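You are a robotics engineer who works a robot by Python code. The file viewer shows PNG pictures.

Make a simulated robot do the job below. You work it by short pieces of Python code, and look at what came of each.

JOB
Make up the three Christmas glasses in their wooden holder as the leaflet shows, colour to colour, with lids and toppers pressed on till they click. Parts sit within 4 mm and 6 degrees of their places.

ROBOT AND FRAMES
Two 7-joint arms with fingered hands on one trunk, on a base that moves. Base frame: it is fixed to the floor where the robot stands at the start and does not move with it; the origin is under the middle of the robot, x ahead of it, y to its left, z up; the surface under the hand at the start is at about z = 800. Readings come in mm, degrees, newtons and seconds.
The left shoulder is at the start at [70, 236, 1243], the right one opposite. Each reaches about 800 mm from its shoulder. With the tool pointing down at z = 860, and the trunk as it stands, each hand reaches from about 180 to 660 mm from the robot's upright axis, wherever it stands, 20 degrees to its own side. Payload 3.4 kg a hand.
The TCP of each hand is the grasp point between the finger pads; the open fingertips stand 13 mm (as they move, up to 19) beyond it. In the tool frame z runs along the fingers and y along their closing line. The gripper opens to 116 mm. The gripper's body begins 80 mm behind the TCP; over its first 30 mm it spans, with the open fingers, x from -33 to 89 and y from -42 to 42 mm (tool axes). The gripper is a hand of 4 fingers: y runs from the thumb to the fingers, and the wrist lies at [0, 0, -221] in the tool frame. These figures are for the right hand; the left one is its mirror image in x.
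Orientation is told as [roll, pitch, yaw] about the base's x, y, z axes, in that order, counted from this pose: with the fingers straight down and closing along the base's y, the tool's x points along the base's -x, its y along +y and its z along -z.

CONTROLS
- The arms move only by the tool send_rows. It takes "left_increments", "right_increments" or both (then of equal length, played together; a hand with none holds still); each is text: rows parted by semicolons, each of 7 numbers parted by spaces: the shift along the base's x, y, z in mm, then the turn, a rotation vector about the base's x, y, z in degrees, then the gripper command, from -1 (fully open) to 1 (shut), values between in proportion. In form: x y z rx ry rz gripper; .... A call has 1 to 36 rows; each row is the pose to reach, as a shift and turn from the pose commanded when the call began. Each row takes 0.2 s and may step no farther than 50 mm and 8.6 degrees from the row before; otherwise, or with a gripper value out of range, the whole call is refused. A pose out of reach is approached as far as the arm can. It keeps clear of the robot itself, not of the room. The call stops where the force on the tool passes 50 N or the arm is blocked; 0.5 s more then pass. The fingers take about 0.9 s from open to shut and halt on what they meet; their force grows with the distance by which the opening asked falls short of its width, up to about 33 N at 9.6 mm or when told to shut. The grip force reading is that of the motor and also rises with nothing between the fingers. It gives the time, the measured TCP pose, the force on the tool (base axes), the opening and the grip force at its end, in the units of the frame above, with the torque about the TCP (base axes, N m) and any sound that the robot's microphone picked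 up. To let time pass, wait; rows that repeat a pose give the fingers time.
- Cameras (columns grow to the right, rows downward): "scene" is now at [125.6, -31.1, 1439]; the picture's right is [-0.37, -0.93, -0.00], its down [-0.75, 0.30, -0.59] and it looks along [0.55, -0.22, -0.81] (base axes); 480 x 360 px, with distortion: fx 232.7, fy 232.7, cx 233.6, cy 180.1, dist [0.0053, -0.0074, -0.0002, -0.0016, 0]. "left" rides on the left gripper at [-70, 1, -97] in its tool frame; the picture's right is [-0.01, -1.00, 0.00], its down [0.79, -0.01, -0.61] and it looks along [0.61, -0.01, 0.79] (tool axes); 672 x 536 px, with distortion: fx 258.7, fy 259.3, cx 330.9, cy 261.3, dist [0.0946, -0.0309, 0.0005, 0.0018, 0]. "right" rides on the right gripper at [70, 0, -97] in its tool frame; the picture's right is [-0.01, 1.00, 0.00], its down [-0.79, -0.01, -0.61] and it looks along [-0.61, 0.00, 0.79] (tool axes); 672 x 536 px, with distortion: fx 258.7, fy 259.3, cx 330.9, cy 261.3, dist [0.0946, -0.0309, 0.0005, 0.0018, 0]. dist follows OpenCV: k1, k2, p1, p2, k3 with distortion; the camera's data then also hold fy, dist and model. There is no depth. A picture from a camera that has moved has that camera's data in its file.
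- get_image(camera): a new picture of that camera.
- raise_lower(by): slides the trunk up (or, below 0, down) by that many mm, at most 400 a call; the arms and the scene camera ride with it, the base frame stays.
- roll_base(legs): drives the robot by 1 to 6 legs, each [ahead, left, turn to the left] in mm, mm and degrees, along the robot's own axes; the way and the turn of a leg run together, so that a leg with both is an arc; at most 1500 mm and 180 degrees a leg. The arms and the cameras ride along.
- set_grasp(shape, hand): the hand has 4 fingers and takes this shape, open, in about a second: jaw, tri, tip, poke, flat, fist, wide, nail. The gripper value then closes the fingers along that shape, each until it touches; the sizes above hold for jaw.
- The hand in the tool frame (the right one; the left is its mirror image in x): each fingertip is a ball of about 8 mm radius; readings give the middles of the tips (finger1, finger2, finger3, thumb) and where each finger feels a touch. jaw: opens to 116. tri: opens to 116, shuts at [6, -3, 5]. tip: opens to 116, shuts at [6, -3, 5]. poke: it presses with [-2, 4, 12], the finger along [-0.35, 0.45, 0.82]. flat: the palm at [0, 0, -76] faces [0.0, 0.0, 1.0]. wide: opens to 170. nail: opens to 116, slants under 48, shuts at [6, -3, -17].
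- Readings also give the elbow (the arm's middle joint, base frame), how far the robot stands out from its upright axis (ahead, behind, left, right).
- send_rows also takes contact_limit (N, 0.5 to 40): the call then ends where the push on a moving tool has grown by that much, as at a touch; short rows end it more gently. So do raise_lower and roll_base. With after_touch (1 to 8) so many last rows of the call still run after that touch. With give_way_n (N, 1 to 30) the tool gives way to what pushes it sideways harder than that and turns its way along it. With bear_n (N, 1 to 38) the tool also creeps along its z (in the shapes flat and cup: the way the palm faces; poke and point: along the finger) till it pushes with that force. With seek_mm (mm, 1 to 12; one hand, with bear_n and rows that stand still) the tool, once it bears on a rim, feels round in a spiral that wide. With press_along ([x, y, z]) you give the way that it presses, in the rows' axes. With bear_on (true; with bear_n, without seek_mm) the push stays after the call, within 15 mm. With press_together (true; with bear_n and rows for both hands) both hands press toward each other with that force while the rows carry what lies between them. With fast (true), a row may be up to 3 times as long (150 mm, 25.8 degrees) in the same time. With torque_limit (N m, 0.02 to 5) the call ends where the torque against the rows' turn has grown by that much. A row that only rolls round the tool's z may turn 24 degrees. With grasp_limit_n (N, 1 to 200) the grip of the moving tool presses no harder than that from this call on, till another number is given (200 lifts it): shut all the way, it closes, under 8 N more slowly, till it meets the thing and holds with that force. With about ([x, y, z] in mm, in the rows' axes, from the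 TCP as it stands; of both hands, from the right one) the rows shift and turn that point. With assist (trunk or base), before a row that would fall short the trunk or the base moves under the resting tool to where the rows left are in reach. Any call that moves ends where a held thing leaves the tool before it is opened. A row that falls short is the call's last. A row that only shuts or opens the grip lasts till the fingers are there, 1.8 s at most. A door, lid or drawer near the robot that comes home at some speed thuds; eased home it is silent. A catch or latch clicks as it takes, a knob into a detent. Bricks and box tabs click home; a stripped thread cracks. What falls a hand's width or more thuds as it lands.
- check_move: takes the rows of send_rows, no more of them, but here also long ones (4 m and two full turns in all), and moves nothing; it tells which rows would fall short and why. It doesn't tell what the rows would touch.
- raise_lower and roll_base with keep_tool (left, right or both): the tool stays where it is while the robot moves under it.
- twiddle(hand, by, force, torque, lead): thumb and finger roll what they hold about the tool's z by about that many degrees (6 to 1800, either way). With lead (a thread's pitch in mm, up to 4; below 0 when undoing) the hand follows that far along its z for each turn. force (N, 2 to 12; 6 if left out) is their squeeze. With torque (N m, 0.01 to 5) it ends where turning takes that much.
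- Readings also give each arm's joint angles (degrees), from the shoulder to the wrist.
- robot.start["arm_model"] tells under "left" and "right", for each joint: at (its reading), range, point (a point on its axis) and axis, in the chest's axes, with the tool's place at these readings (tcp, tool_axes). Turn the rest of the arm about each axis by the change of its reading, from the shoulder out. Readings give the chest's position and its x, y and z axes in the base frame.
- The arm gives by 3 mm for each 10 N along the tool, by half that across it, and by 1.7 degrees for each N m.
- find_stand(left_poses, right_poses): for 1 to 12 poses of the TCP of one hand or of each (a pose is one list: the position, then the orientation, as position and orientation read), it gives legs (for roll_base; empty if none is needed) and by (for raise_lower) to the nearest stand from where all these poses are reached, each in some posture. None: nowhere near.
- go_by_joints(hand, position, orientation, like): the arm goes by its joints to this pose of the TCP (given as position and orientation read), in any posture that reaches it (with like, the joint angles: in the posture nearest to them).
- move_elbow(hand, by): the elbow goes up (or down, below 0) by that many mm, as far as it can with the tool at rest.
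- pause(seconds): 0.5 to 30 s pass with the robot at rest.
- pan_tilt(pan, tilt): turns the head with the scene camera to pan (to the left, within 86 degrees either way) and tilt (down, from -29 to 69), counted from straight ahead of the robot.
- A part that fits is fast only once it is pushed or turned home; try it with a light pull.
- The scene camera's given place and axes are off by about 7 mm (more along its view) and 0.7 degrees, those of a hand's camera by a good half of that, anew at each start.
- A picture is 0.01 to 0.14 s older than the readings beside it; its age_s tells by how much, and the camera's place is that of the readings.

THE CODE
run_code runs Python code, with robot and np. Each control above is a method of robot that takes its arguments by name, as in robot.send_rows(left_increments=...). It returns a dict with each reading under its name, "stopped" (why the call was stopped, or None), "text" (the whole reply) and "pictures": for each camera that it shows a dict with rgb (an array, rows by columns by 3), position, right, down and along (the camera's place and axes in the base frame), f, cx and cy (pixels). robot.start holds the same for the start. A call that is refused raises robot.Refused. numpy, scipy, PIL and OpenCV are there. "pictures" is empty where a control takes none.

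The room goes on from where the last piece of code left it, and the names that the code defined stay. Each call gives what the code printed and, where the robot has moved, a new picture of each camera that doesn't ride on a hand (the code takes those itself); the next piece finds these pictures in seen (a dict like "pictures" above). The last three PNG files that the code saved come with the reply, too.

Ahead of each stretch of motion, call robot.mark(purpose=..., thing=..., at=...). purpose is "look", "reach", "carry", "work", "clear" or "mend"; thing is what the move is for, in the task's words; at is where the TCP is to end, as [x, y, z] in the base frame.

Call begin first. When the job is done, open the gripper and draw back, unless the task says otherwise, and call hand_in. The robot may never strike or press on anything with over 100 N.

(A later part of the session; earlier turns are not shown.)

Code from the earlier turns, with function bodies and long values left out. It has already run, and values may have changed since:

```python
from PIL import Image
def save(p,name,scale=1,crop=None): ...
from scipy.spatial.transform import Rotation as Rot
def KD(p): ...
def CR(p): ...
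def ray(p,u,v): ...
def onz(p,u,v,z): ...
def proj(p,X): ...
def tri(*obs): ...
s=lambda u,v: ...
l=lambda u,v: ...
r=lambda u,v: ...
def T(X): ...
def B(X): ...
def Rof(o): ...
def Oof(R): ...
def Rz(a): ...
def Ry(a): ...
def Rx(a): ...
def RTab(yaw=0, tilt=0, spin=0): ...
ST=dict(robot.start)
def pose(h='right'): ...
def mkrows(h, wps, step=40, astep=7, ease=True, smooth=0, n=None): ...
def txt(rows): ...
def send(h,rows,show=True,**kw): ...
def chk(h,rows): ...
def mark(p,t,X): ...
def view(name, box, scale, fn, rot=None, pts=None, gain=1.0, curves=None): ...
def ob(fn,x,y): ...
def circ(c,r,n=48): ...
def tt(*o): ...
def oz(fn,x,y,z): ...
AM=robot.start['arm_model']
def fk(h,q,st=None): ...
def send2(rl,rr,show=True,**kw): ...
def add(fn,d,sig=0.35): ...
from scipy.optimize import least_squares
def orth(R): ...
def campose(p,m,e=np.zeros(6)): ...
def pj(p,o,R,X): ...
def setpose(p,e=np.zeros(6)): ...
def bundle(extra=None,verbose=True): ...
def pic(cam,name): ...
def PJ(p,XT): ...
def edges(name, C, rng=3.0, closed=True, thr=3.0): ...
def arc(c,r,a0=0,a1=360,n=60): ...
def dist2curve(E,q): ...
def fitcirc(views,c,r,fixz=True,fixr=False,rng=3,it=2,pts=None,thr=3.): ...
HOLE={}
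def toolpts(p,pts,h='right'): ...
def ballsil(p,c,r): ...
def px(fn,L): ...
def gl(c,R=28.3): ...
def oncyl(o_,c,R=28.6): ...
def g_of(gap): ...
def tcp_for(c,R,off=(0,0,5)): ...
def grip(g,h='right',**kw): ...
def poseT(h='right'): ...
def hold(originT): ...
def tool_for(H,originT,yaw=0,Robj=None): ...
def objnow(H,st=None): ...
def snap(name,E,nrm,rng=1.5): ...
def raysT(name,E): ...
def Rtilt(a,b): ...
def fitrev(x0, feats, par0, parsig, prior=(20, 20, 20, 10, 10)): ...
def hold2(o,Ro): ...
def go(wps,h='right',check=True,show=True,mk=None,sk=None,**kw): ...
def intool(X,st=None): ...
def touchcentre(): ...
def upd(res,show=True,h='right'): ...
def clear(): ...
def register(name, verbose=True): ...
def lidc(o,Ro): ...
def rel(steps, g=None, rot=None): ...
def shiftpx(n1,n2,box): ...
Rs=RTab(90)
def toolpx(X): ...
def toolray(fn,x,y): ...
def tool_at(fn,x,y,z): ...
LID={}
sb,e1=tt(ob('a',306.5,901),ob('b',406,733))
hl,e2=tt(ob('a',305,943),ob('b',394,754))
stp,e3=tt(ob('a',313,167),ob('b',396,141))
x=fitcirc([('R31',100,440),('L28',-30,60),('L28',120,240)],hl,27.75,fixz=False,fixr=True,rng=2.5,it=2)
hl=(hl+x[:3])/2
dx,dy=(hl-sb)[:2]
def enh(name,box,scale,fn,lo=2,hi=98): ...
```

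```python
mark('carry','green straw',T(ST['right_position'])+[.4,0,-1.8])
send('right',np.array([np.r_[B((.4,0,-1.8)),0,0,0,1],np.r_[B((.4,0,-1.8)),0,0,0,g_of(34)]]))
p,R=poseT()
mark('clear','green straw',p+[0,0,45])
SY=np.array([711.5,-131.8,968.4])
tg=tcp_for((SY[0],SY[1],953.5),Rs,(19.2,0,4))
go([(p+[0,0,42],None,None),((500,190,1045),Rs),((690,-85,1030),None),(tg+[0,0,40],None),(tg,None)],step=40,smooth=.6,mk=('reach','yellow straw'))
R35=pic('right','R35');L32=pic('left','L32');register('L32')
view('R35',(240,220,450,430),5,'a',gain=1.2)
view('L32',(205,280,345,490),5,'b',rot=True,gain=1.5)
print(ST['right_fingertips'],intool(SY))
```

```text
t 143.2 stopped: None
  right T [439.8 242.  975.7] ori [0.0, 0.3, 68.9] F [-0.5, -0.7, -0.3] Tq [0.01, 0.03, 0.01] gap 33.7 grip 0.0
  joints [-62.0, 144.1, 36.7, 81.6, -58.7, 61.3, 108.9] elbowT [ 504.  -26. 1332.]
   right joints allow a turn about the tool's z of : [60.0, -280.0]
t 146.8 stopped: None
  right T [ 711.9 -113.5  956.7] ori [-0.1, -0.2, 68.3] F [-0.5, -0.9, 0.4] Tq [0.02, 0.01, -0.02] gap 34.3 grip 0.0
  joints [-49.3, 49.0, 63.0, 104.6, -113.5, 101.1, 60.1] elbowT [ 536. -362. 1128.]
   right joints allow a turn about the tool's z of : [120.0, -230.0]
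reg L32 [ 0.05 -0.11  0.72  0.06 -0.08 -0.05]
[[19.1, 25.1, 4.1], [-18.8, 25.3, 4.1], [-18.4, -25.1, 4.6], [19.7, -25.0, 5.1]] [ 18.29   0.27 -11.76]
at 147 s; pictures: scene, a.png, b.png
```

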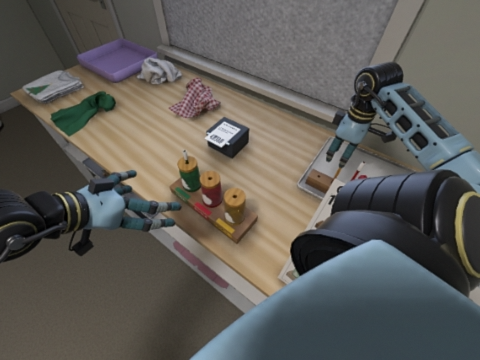

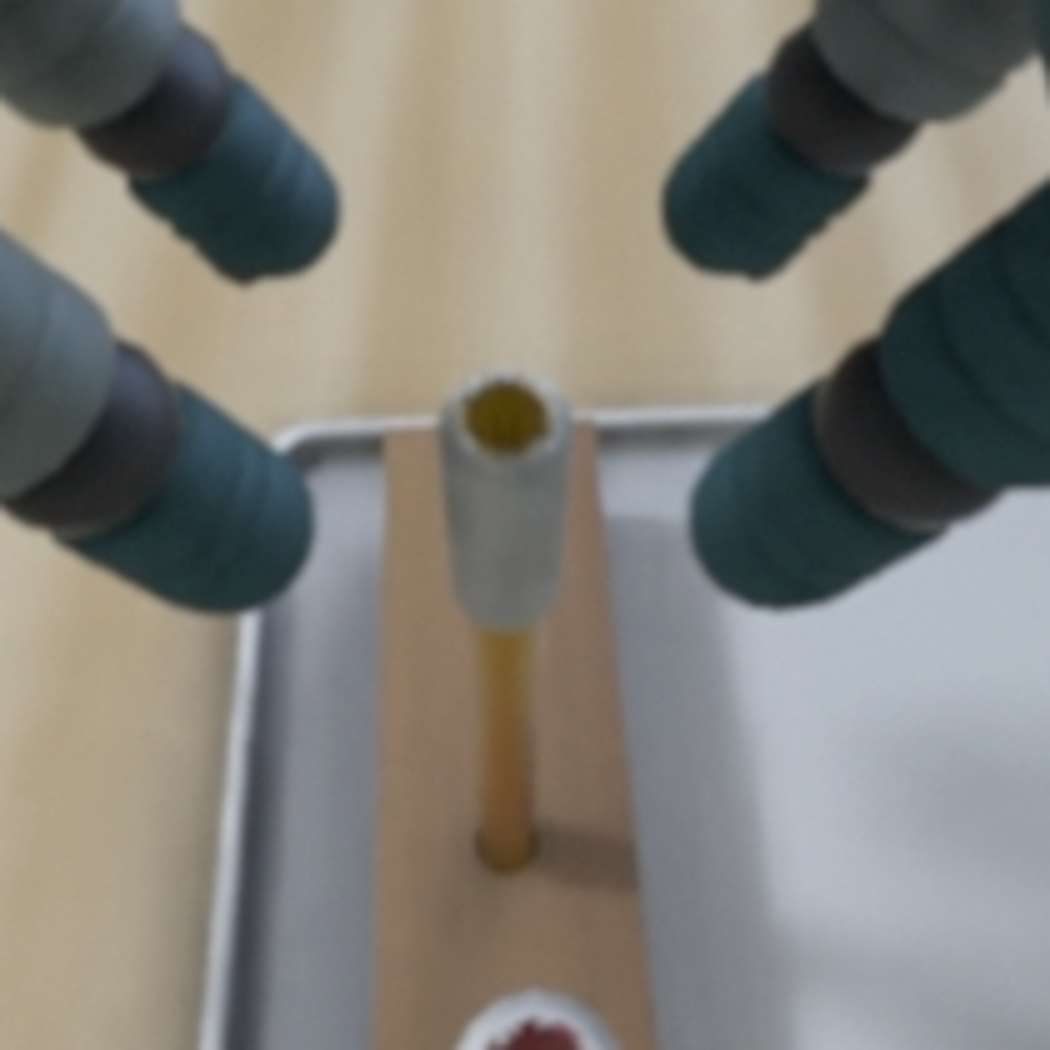

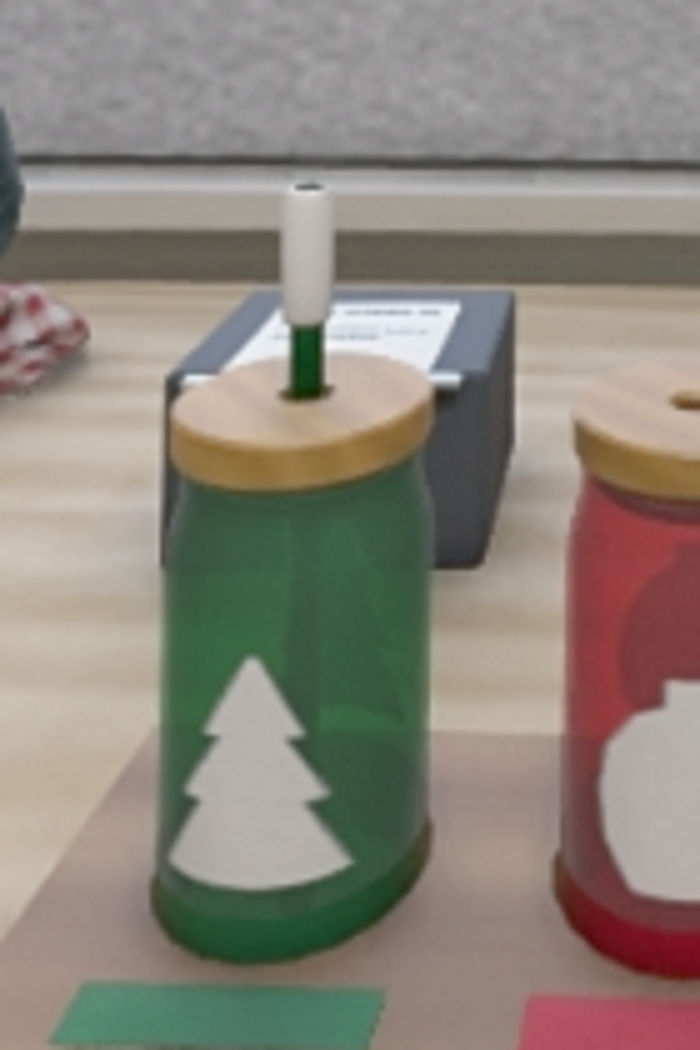

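```python
clear()
print('leaflet',shiftpx('L25','L32',(600,280,655,340)),shiftpx('L25','L32',(625,385,660,440)),'holder',shiftpx('L25','L32',(300,490,390,525)))
print('vs start',shiftpx('L3','L32',(600,280,655,340)),shiftpx('L3','L32',(300,490,390,525)))
view('L32',(500,100,672,330),5,'a',rot=True,gain=1.3)
S5=pic('scene','S5');view('S5',(270,60,480,300),5,'b')
```

```text
axis to leaflet top (upper arm, forearm, hand) [ 64.  64. 187.]
leaflet (np.float64(0.0), np.float64(0.0), 1.0) (np.float64(0.0), np.float64(0.0), 1.0) holder (np.float64(0.1999999999999993), np.float64(0.0), 1.0)
vs start (np.float64(-0.20000000000000018), np.float64(0.0), 0.98) (np.float64(0.1999999999999993), np.float64(0.0), 0.97)
at 147 s; pictures: a.png, b.png
```

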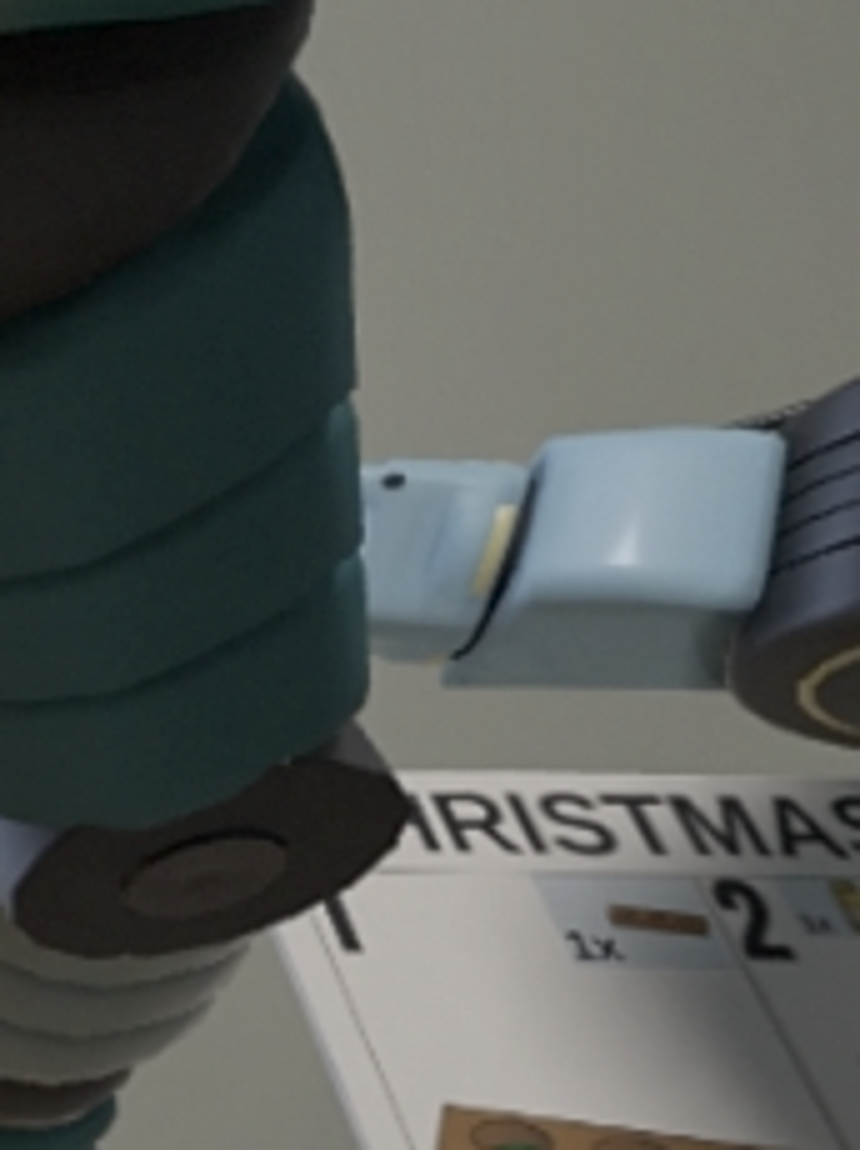

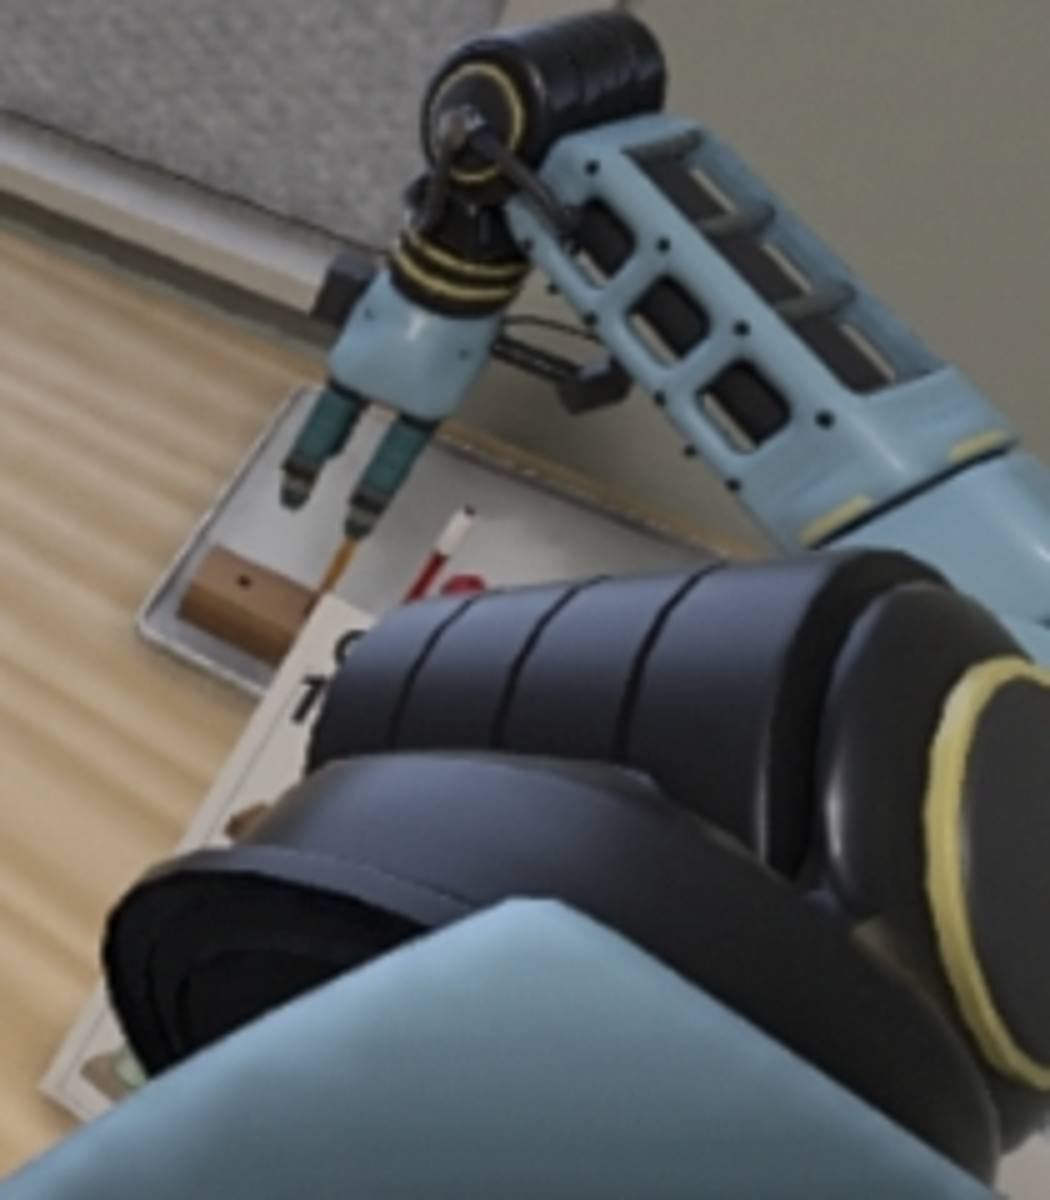

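```python
mark('mend','elbow clear of the leaflet',T(ST['right_position']))
res=upd(robot.move_elbow(hand='right',by=150));clear()
print([l for l in res['text'].split('\n') if ':' not in l or 'elbow' in l])
R36=pic('right','R36');view('R36',(240,220,450,430),5,'a',gain=1.2);print(intool(SY))
```

```text
t 147.9 stopped: None
  right T [ 712.2 -113.2  957. ] ori [-0.1, -0.2, 68.3] F [-0.2, -1.2, -0.1] Tq [-0.02, -0.02, -0.01] gap 34.3 grip 0.0
  joints [-66.9, 54.0, 68.9, 104.6, -103.5, 91.0, 63.6] elbowT [ 551. -375. 1179.]
   right hand out of reach, approached as far as the arm can : row 1
  axis to leaflet top (upper arm, forearm, hand) [114. 114. 187.]
['left_elbow: [-153.2, 161.1, 1161.2]', 'right_elbow: [376.3, -550.0, 1178.7]']
[ 18.53   0.6  -11.47]
at 148 s; pictures: scene, a.png
```

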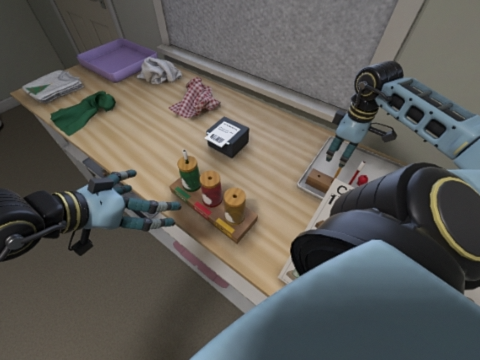

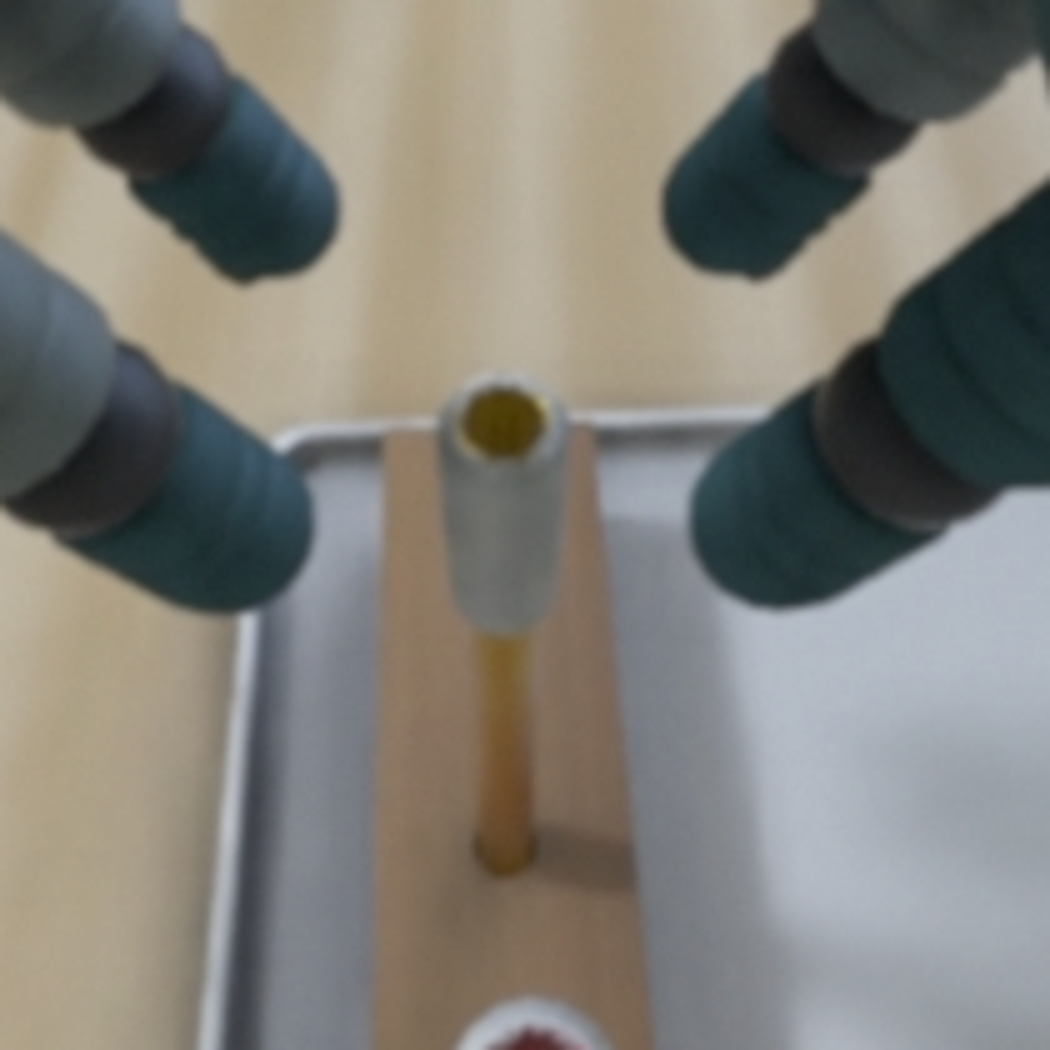

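```python
d=tool_at('a',503,423,-11.5);print(d)
sh=Rof(ST['right_orientation'])@np.array([(d[0]-19.2)*.8,d[1]*.7,0])
mark('reach','yellow straw',T(ST['right_position']))
send('right',np.array([np.r_[sh,0,0,0,g_of(26)],np.r_[sh,0,0,0,1]]),grasp_limit_n=8);clear()
assert ST['right_touch'][0] and ST['right_touch'][3]
p,R=poseT();H=hold((711.3,-131.6,803.2))
mark('carry','yellow straw',p+[0,0,150])
send('right',rel([(0,0,10),(0,0,24),(0,0,40),(0,0,60),(-2,8,90),(-8,25,120),(-18,45,140)]));clear()
```

```text
[ 17.67  -0.1  -11.5 ]
t 149.7 stopped: None
  right T [ 711.9 -112.3  957.1] ori [-0.1, -0.2, 68.3] F [-0.4, 0.1, 0.2] Tq [-0.01, 0.0, 0.0] gap 5.7 grip 3.0
  joints [-64.9, 53.7, 68.0, 104.6, -104.5, 92.1, 63.5] elbowT [ 548. -373. 1174.]
   right joints allow a turn about the tool's z of : [110.0, -230.0]
  axis to leaflet top (upper arm, forearm, hand) [108. 108. 187.]
Traceback (most recent call last):
  File "code62", line 6, in <module>
    assert ST['right_touch'][0] and ST['right_touch'][3]
           ~~^^^^^^^^^^^^^^^
KeyError: 'right_touch'
at 150 s; pictures: scene
```

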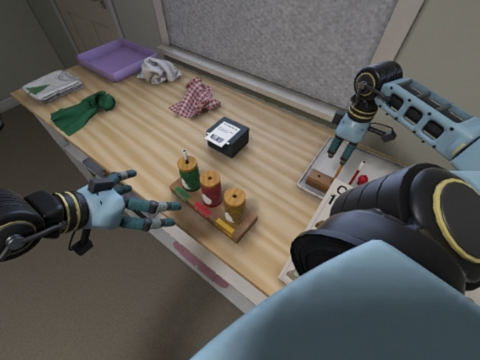

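```python
print(ST['right_fingertips'])
r_=robot.get_image(camera='right');print(r_['text'])
R37=pic('right','R37');view('R37',(240,220,450,430),5,'a',gain=1.2)
```

```text
[[19.2, 14.8, 5.6], [-18.9, 8.4, 5.2], [-18.9, -6.0, 4.9], [19.2, -11.2, 4.1]]
taken
at 150 s; pictures: a.png
```

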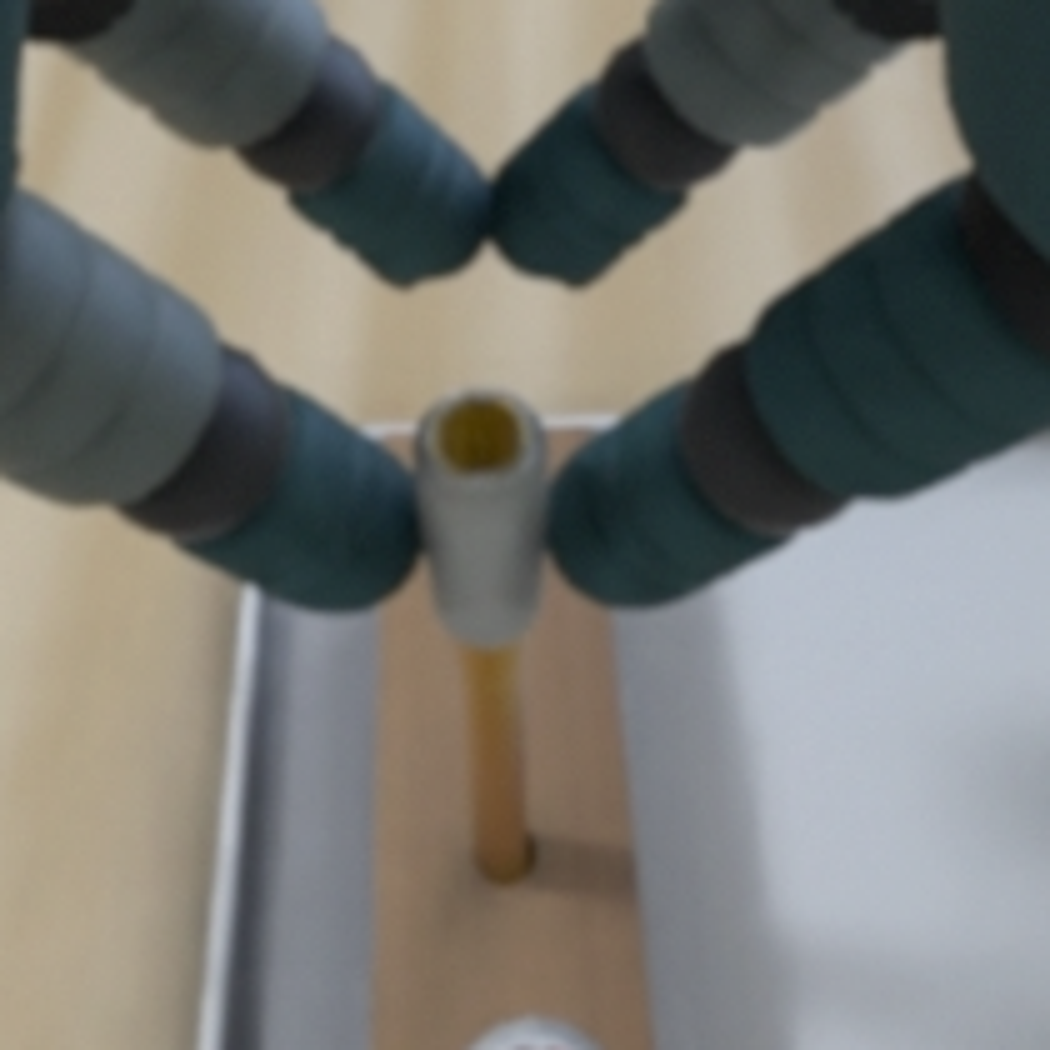

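```python
grip(1,grasp_limit_n=8)
assert ST.get('right_touch') and ST['right_touch'][0] and ST['right_touch'][3]
p,R=poseT();H=hold((711.3,-131.6,803.2))
mark('carry','yellow straw',p+[-18,45,140])
send('right',rel([(0,0,10),(0,0,24),(0,0,40),(0,0,60),(-2,8,90),(-8,25,120),(-18,45,140)]));clear()
```

```text
t 150.1 stopped: None
  right T [ 711.8 -112.3  957.2] ori [-0.1, -0.2, 68.3] F [0.6, 0.5, -0.2] Tq [-0.01, 0.0, 0.05] gap 5.4 grip 7.2
  joints [-64.9, 53.7, 68.0, 104.6, -104.5, 92.1, 63.5] elbowT [ 548. -373. 1174.]
   left_mean force : [-0.21, -0.37, 0.22]
   right_mean force : [0.06, 0.11, 0.25]
   right_touch : [[19.4, 5.6, 3.7], None, None, [19.6, -4.3, 4.2]]
   right joints allow a turn about the tool's z of : [110.0, -230.0]
t 152.1 stopped: None
  right T [ 693.6  -65.8 1097.6] ori [-0.2, -0.2, 68.3] F [0.5, -1.4, -0.3] Tq [0.02, 0.0, 0.0] gap 5.5 grip 8.0
  joints [-56.7, 66.3, 82.7, 104.5, -97.6, 115.5, 72.5] elbowT [ 580. -322. 1191.]
   right_touch : [[19.4, 6.4, 4.2], None, None, [19.8, -3.6, 3.8]]
   right joints allow a turn about the tool's z of : [100.0, -240.0]
  axis to leaflet top (upper arm, forearm, hand) [133. 137. 187.]
at 152 s; pictures: scene
```

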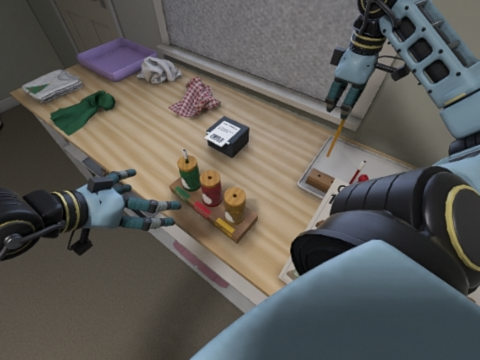

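```python
LID['y']=np.array([430.5,44.6,938.3,27.75]);LID['r']=np.array([436.2,133.1,938.3,27.75])
tp,Rp=tool_for(H,(LID['y'][0],LID['y'][1],947),0)
go([((600,30,1115),None),(tp+[25,0,14],Rp),(tp,None)],step=32,smooth=.6,mk=('carry','yellow straw'));clear()
R38=pic('right','R38');L33=pic('left','L33');register('L33');register('R38')
o,Ro=objnow(H);print(o)
view('L33',(355,180,495,410),5,'a',rot=True,gain=1.3)
view('R38',(280,290,400,460),6.5,'b',gain=1.2)
```

```text
t 154.8 stopped: None
  right T [ 430.3   64.3 1098.9] ori [0.0, 0.0, 68.4] F [-0.5, -0.2, 0.5] Tq [-0.02, -0.03, -0.01] gap 5.5 grip 8.0
  joints [-50.1, 101.0, 63.4, 127.6, -76.9, 95.6, 130.2] elbowT [ 602. -188. 1284.]
   right_touch : [[19.6, 5.2, 4.1], None, None, [20.5, -3.5, 4.1]]
   right joints allow a turn about the tool's z of : [40.0, -300.0]
  axis to leaflet top (upper arm, forearm, hand) [205. 229. 228.]
reg L33 [ 0.03 -0.14  0.67  0.05 -0.08 -0.05]
reg R38 [-0.14 -0.06  0.03 -0.01 -0.23  0.01]
[429.59  44.54 944.97]
at 155 s; pictures: scene, a.png, b.png
```

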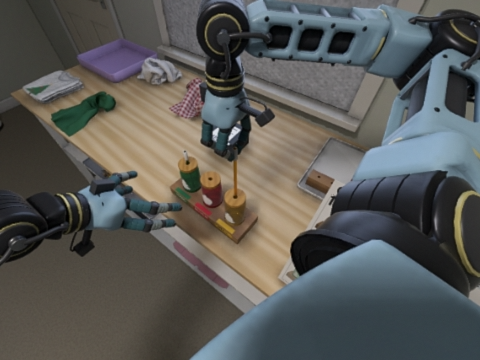

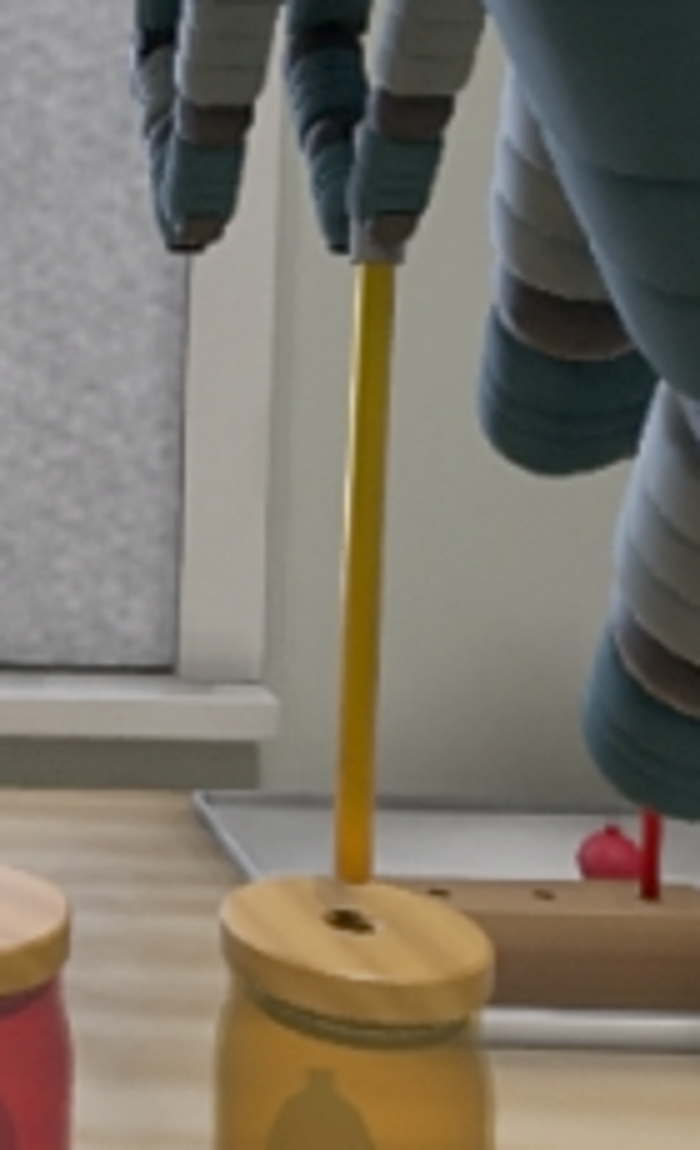

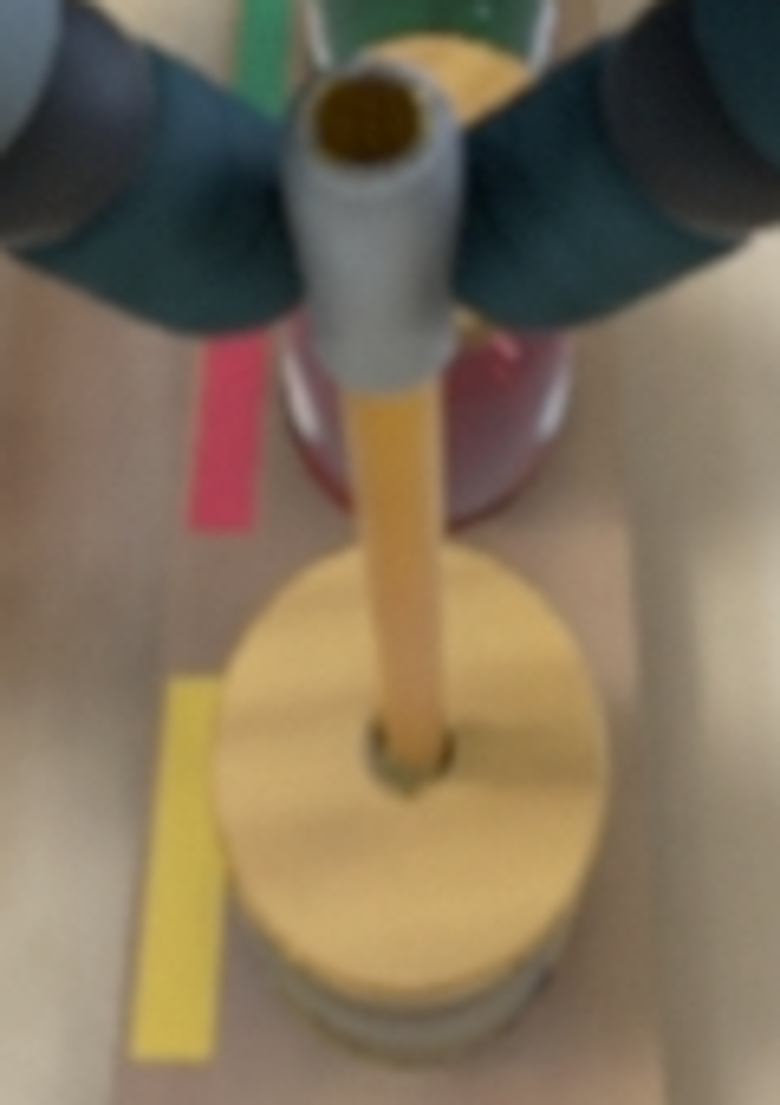

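```python
def line3(pairs):
    N=[];O=[]
    for fn,a,b in pairs:
        o1,d1=ray(*ob(fn,*a));o2,d2=ray(*ob(fn,*b));n=np.cross(d1,d2);N.append(T(n/np.linalg.norm(n)))
    ax=np.cross(*N);ax/=np.linalg.norm(ax);return ax*np.sign(ax[2])
def Rax(ax): v=np.cross([0,0,1.],ax);return Rot.from_rotvec(v).as_matrix()
sb,e1=tt(ob('a',353,880),ob('b',415,738));hl,e2=tt(ob('a',349,920),ob('b',410,748))
ax=line3([('a',(376,270),(353,875)),('b',(368,120),(415,738))]);print(sb,e1,hl,e2,np.degrees(ax[:2]))
x=fitcirc([('R38',100,440),('L33',-30,60),('L33',120,240)],hl,27.75,fixz=False,fixr=True,rng=2.5,it=2)
hl=(hl+x[:3])/2;print((hl-sb)[:2]);assert np.hypot(*(hl-sb)[:2])<4
H=hold2(sb,Rax(ax))
t1,Rp=tool_for(H,(hl[0],hl[1],943));t2,_=tool_for(H,(hl[0],hl[1],922))
go([(t1,Rp),(t2,None)],step=4.5,astep=.7,ease=False,mk=('carry','yellow straw'),sk=dict(contact_limit=2))
R39=pic('right','R39');L34=pic('left','L34')
view('L34',(355,180,495,410),5,'a',rot=True,gain=1.3)
view('R39',(280,290,400,460),6.5,'b',gain=1.2)
```

```text
[431.52  43.57 946.9 ] [0.1 0.1] [430.99  44.28 938.19] [0.09 0.09] [-1.57  0.  ]
circle [430.86  44.56 937.15  27.75] n [53, 59, 57] med 0.25
[-0.59  0.85]
t 156.7 stopped: None
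  right T [ 434.1   65.1 1073.6] ori [1.5, -0.1, 68.2] F [-0.7, 0.4, -0.7] Tq [0.0, -0.03, 0.0] gap 5.2 grip 8.3
  joints [-43.7, 99.8, 52.6, 127.7, -78.2, 91.2, 127.9] elbowT [ 600. -196. 1277.]
   right_touch : [[19.8, 6.4, 4.3], None, None, [19.8, -5.0, 4.4]]
   right joints allow a turn about the tool's z of : [40.0, -300.0]
at 157 s; pictures: scene, a.png, b.png
```

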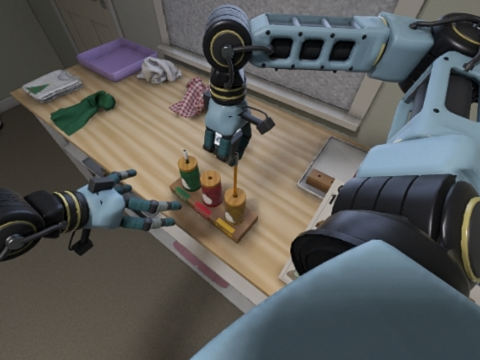

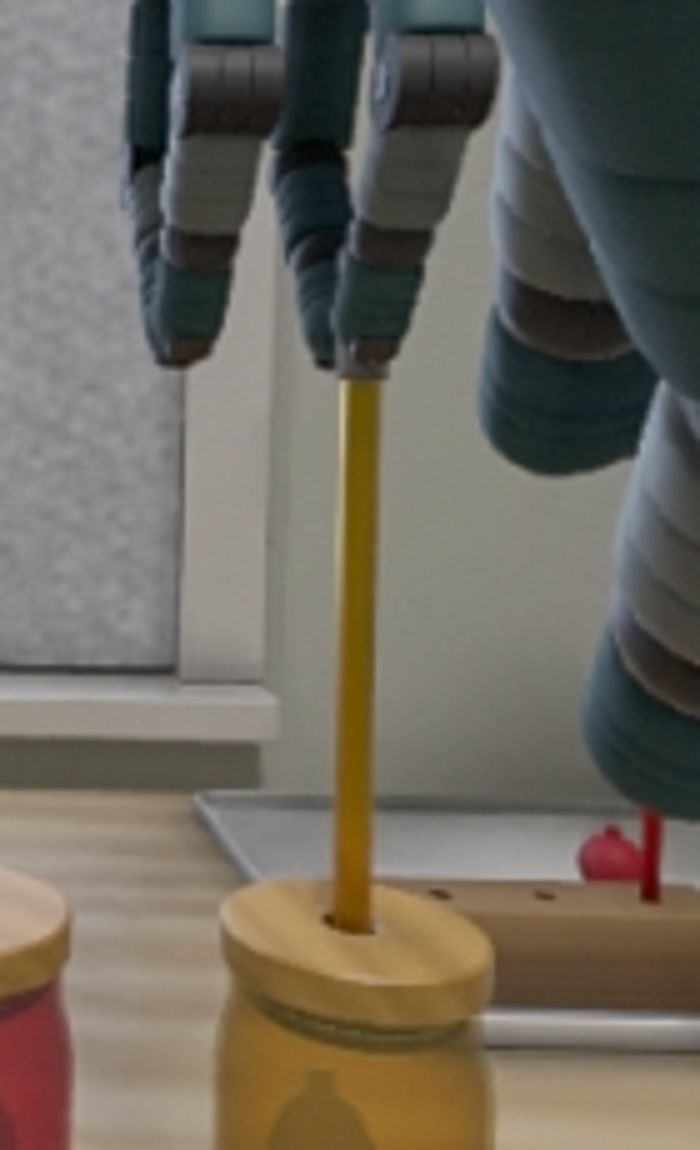

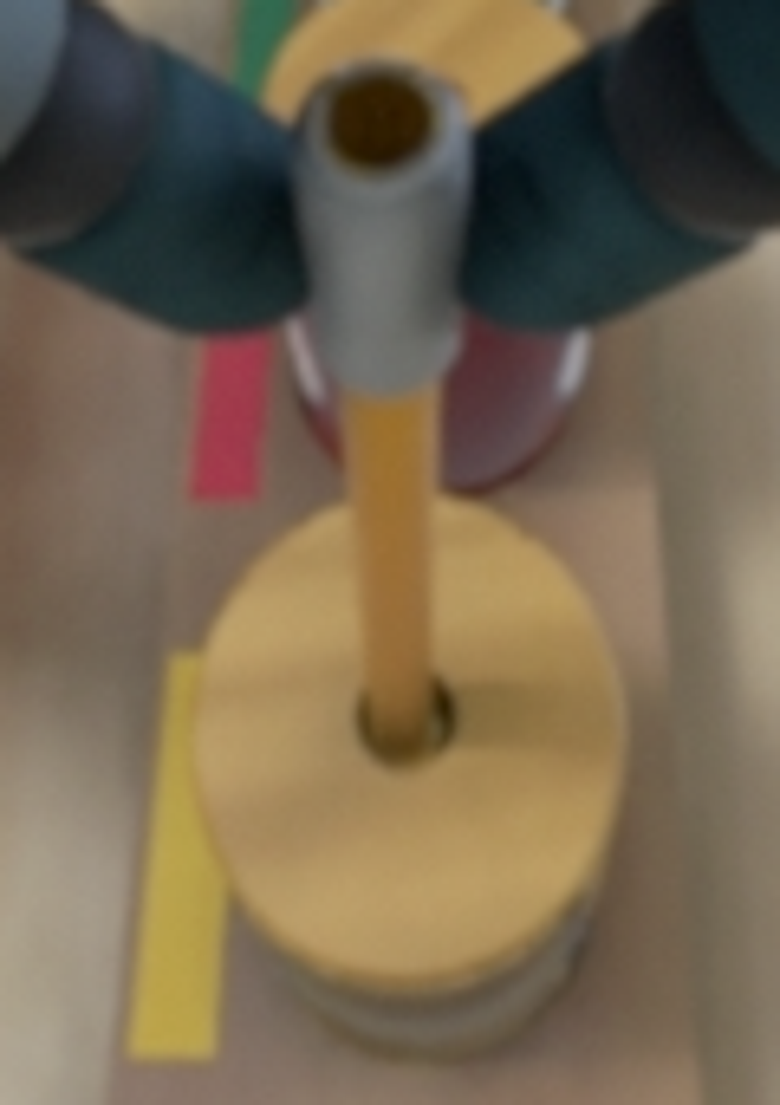

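```python
register('L34');register('R39')
ax=line3([('a',(361,390),(353,915)),('b',(381,120),(398,715))]);sp,e=tt(ob('a',353,922),ob('b',398,716));print(np.degrees(ax[:2]),sp,e)
o,_=objnow(H);foot=sp+ax*(o[2]-sp[2])/ax[2];print(foot)
H=hold2(foot,Rax(ax))
t1,Rp=tool_for(H,(hl[0],hl[1],895));t2,_=tool_for(H,(hl[0],hl[1],832))
go([(t1,Rp),(t2,None)],step=20,astep=.7,mk=('carry','yellow straw'))
o,_=objnow(H);dz=o[2]-820.5;print(o)
send('right',rel([(0,0,-z) for z in np.linspace(0,dz,5)[1:]]),contact_limit=1.5)
o,_=objnow(H);print(o)
R40=pic('right','R40');L35=pic('left','L35')
view('L35',(355,285,495,500),5,'a',rot=True,gain=1.3)
view('R40',(280,290,400,460),6.5,'b',gain=1.2)
```

```text
reg L34 [-0.01 -0.13  0.62  0.04 -0.06 -0.06]
reg R39 [ 0.03 -0.04  0.43 -0.11 -0.01  0.02]
[1.11 0.2 ] [429.58  44.07 938.88] [0.03 0.03]
[429.24  44.01 921.58]
t 158.3 stopped: None
  right T [431.5  65.4 984.3] ori [0.5, -0.3, 68.4] F [-0.4, -0.8, -0.3] Tq [0.01, 0.02, 0.01] gap 5.1 grip 7.9
  joints [-48.2, 102.5, 38.8, 129.0, -89.8, 76.4, 130.3] elbowT [ 602. -185. 1276.]
   right_touch : [[20.3, 5.9, 3.7], None, None, [20.0, -5.4, 4.0]]
   right joints allow a turn about the tool's z of : [40.0, -300.0]
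[429.39  44.8  832.15]
t 159.5 stopped: None
  right T [433.6  63.9 974.3] ori [0.3, -0.2, 68.2] F [0.2, 0.1, 0.0] Tq [0.04, -0.01, 0.0] gap 5.1 grip 8.2
  joints [-49.5, 103.1, 37.7, 128.5, -91.1, 74.4, 130.5] elbowT [ 598. -181. 1276.]
   right_touch : [[19.3, 6.3, 3.5], None, None, [20.3, -4.1, 3.9]]
   right joints allow a turn about the tool's z of : [40.0, -300.0]
[431.92  43.09 822.18]
at 160 s; pictures: scene, a.png, b.png
```

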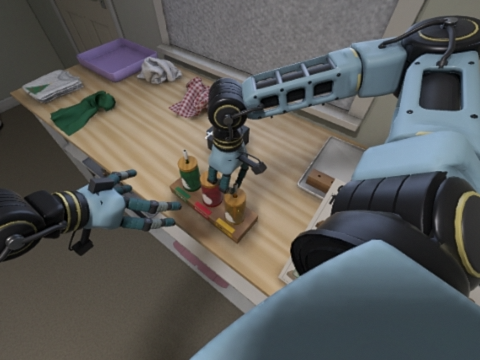

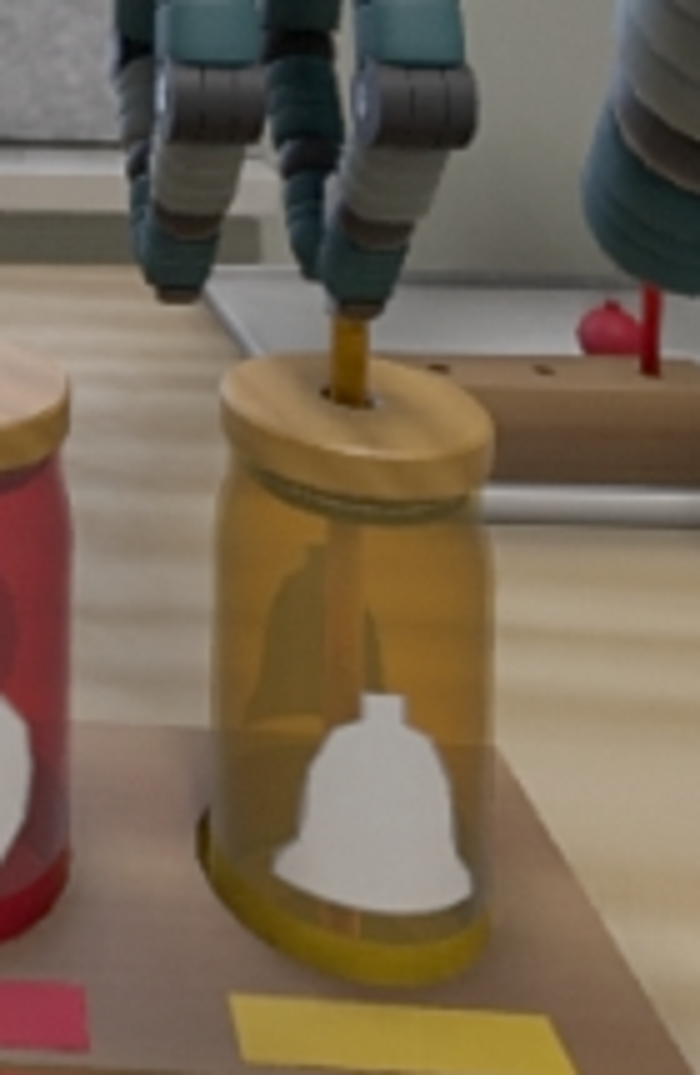

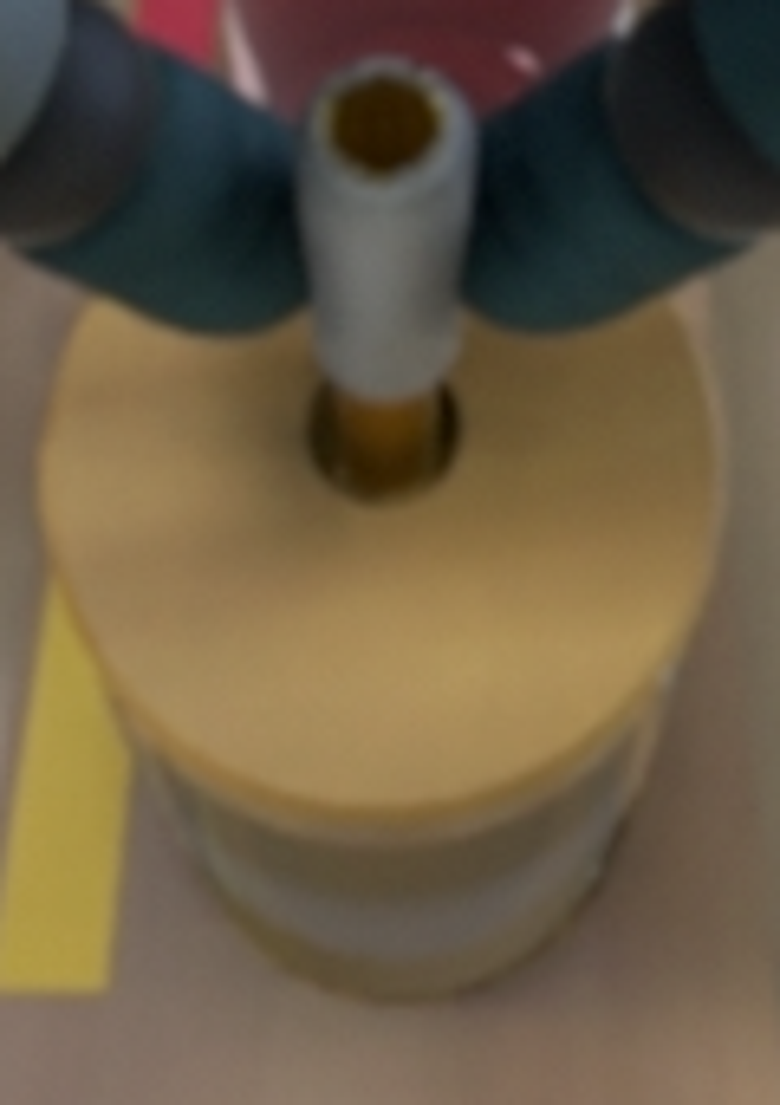

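```python
mark('clear','yellow straw',T(ST['right_position'])+[0,0,60])
send('right',np.array([np.r_[B((0,0,-1)),0,0,0,1],np.r_[B((0,0,-1)),0,0,0,g_of(34)]]),show=False)
p,R=poseT()
go([(p+[0,0,35],None),(p+[25,0,85],RTab(90))],step=35,smooth=.5)
LIM=np.array(AM['right']['range'])
def ik(pT,R,like):
    def f(q):
        P,Rq=fk('right',q);return np.r_[(P[-1]-B(pT)),Rot.from_matrix(orth(Rq)@R.T).as_rotvec(degrees=True)*4,(q-like)*.01]
    return least_squares(f,np.clip(like,LIM[:,0]+1,LIM[:,1]-1),bounds=(LIM[:,0],LIM[:,1])).x
def jpath(q1,q0=None):
    q0=np.array(ST['right_joint angles']) if q0 is None else q0
    for t in np.linspace(0,1,9):
        P,Rq=fk('right',q0+(q1-q0)*t);print(round(t,2),'tcp',T(P[-1]).round(0),'wrist',T(P[5]).round(0),'elbow',T(P[3]).round(0),Oof(orth(Rq)).round(0))
for tgt in [(713,-157,1040),(660,-30,1060)]:
    q1=ik(tgt,Rs,np.array([72,108,-85,105,-90,90,60.]));print(q1);jpath(q1)
```

```text
t 162.2 stopped: None
  right T [ 456.2   64.5 1057.9] ori [0.4, -0.1, 68.9] F [-0.4, -0.5, -0.1] Tq [0.04, 0.03, -0.01] gap 35.0 grip 0.1
  joints [-35.2, 97.8, 40.2, 127.0, -82.0, 89.5, 123.9] elbowT [ 604. -203. 1274.]
   right joints allow a turn about the tool's z of : [40.0, -290.0]
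[ 79.49 130.85 -83.24 107.15 -83.78  86.81  58.89]
0.0 tcp [ 454.   63. 1058.] wrist [ 455.   62. 1279.] elbow [ 602. -206. 1276.] [ 0. -0. 69.]
0.12 tcp [ 482.   66. 1064.] wrist [ 465.   68. 1285.] elbow [ 598. -206. 1298.] [-4.  1. 74.]
0.25 tcp [ 520.   62. 1075.] wrist [ 486.   67. 1293.] elbow [ 593. -217. 1319.] [-9.  3. 77.]
0.38 tcp [ 567.   48. 1089.] wrist [ 518.   57. 1305.] elbow [ 587. -238. 1338.] [-12.   4.  78.]
0.5 tcp [ 615.   22. 1104.] wrist [ 559.   36. 1317.] elbow [ 578. -267. 1349.] [-14.   6.  76.]
0.62 tcp [ 660.  -17. 1112.] wrist [ 604.    0. 1325.] elbow [ 569. -302. 1349.] [-14.   6.  74.]
0.75 tcp [ 695.  -66. 1107.] wrist [ 648.  -48. 1323.] elbow [ 558. -339. 1338.] [-12.   5.  72.]
0.88 tcp [ 714. -116. 1084.] wrist [ 686. -104. 1303.] elbow [ 545. -374. 1313.] [-7.  3. 70.]
1.0 tcp [ 713. -157. 1040.] wrist [ 713. -157. 1261.] elbow [ 532. -402. 1275.] [ 0.  0. 69.]
[ 78.91 111.25 -75.37 108.82 -84.81  92.73  80.57]
0.0 tcp [ 454.   63. 1058.] wrist [ 455.   62. 1279.] elbow [ 602. -206. 1276.] [ 0. -0. 69.]
0.12 tcp [ 479.   65. 1064.] wrist [ 469.   65. 1285.] elbow [ 600. -211. 1287.] [-3.  0. 71.]
0.25 tcp [ 509.   63. 1071.] wrist [ 489.   64. 1292.] elbow [ 598. -220. 1298.] [-5.  1. 72.]
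0.38 tcp [ 541.   56. 1079.] wrist [ 513.   59. 1299.] elbow [ 596. -234. 1306.] [-7.  1. 72.]
0.5 tcp [ 573.   44. 1086.] wrist [ 542.   49. 1305.] elbow [ 594. -252. 1309.] [-8.  1. 71.]
0.62 tcp [ 604.   28. 1090.] wrist [ 573.   33. 1309.] elbow [ 591. -271. 1307.] [-8.  2. 70.]
0.75 tcp [ 630.    8. 1087.] wrist [ 604.   13. 1307.] elbow [ 588. -291. 1299.] [-7.  1. 69.]
0.88 tcp [ 649.  -13. 1077.] wrist [ 634.   -9. 1298.] elbow [ 585. -310. 1285.] [-4.  1. 69.]
1.0 tcp [ 660.  -30. 1060.] wrist [ 660.  -30. 1281.] elbow [ 582. -324. 1264.] [ 0. -0. 69.]
at 162 s; pictures: scene
```

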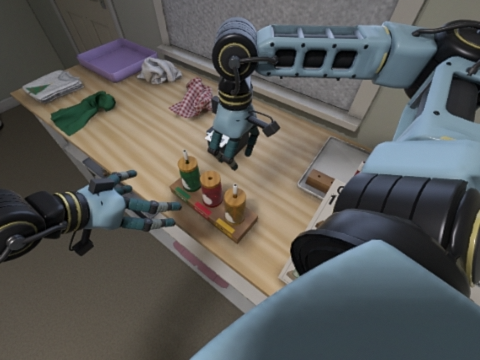

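```python
SR=np.array([713,-176.7,968.5])
tg=tcp_for((SR[0],SR[1],953.5),Rs,(19.2,0,4))
hv=tg+[0,0,65];q1=ik(hv,Rs,np.array([75,120,-88,105,-85,82,60.]));print(q1)
mark('reach','red straw',tg)
upd(robot.go_by_joints(hand='right',position=[float(v) for v in B(hv)],orientation=[float(v) for v in Oof(Rs)],like=[float(v) for v in q1]));clear()
assert ST['right_joint angles'][0]>30
go([(tg,Rs)],step=24);clear()
R41=pic('right','R41');L36=pic('left','L36');register('L36')
view('R41',(240,220,450,430),5,'a',gain=1.2)
view('L36',(190,290,480,490),4.8,'b',rot=True,gain=1.3,curves=[arc(HOLE[k][:3],29.9,90,270) for k in 'gry'])
print(intool(SR))
```

```text
[ 77.03 130.79 -85.46 107.29 -83.45  82.44  58.76]
t 165.3 stopped: None
  right T [ 713.  -157.6 1023.4] ori [0.1, 0.1, 68.6] F [-0.9, 0.7, -0.6] Tq [0.01, -0.01, -0.04] gap 35.0 grip 0.2
  joints [73.2, 131.4, -84.4, 108.0, -81.7, 79.9, 58.9] elbowT [ 534. -401. 1294.]
  axis to leaflet top (upper arm, forearm, hand) [220. 222. 187.]
t 166.5 stopped: None
  right T [ 713.4 -158.   957.3] ori [0.1, 0.2, 68.6] F [-0.4, -0.1, 0.0] Tq [-0.02, -0.01, 0.02] gap 35.0 grip 0.1
  joints [72.5, 128.0, -94.5, 106.6, -84.7, 69.5, 59.7] elbowT [ 541. -389. 1282.]
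   right joints allow a turn about the tool's z of : [110.0, -230.0]
  axis to leaflet top (upper arm, forearm, hand) [210. 195. 188.]
reg L36 [-0.05 -0.09  0.72  0.05 -0.07 -0.05]
[ 18.76   0.45 -11.13]
at 166 s; pictures: scene, a.png, b.png
```

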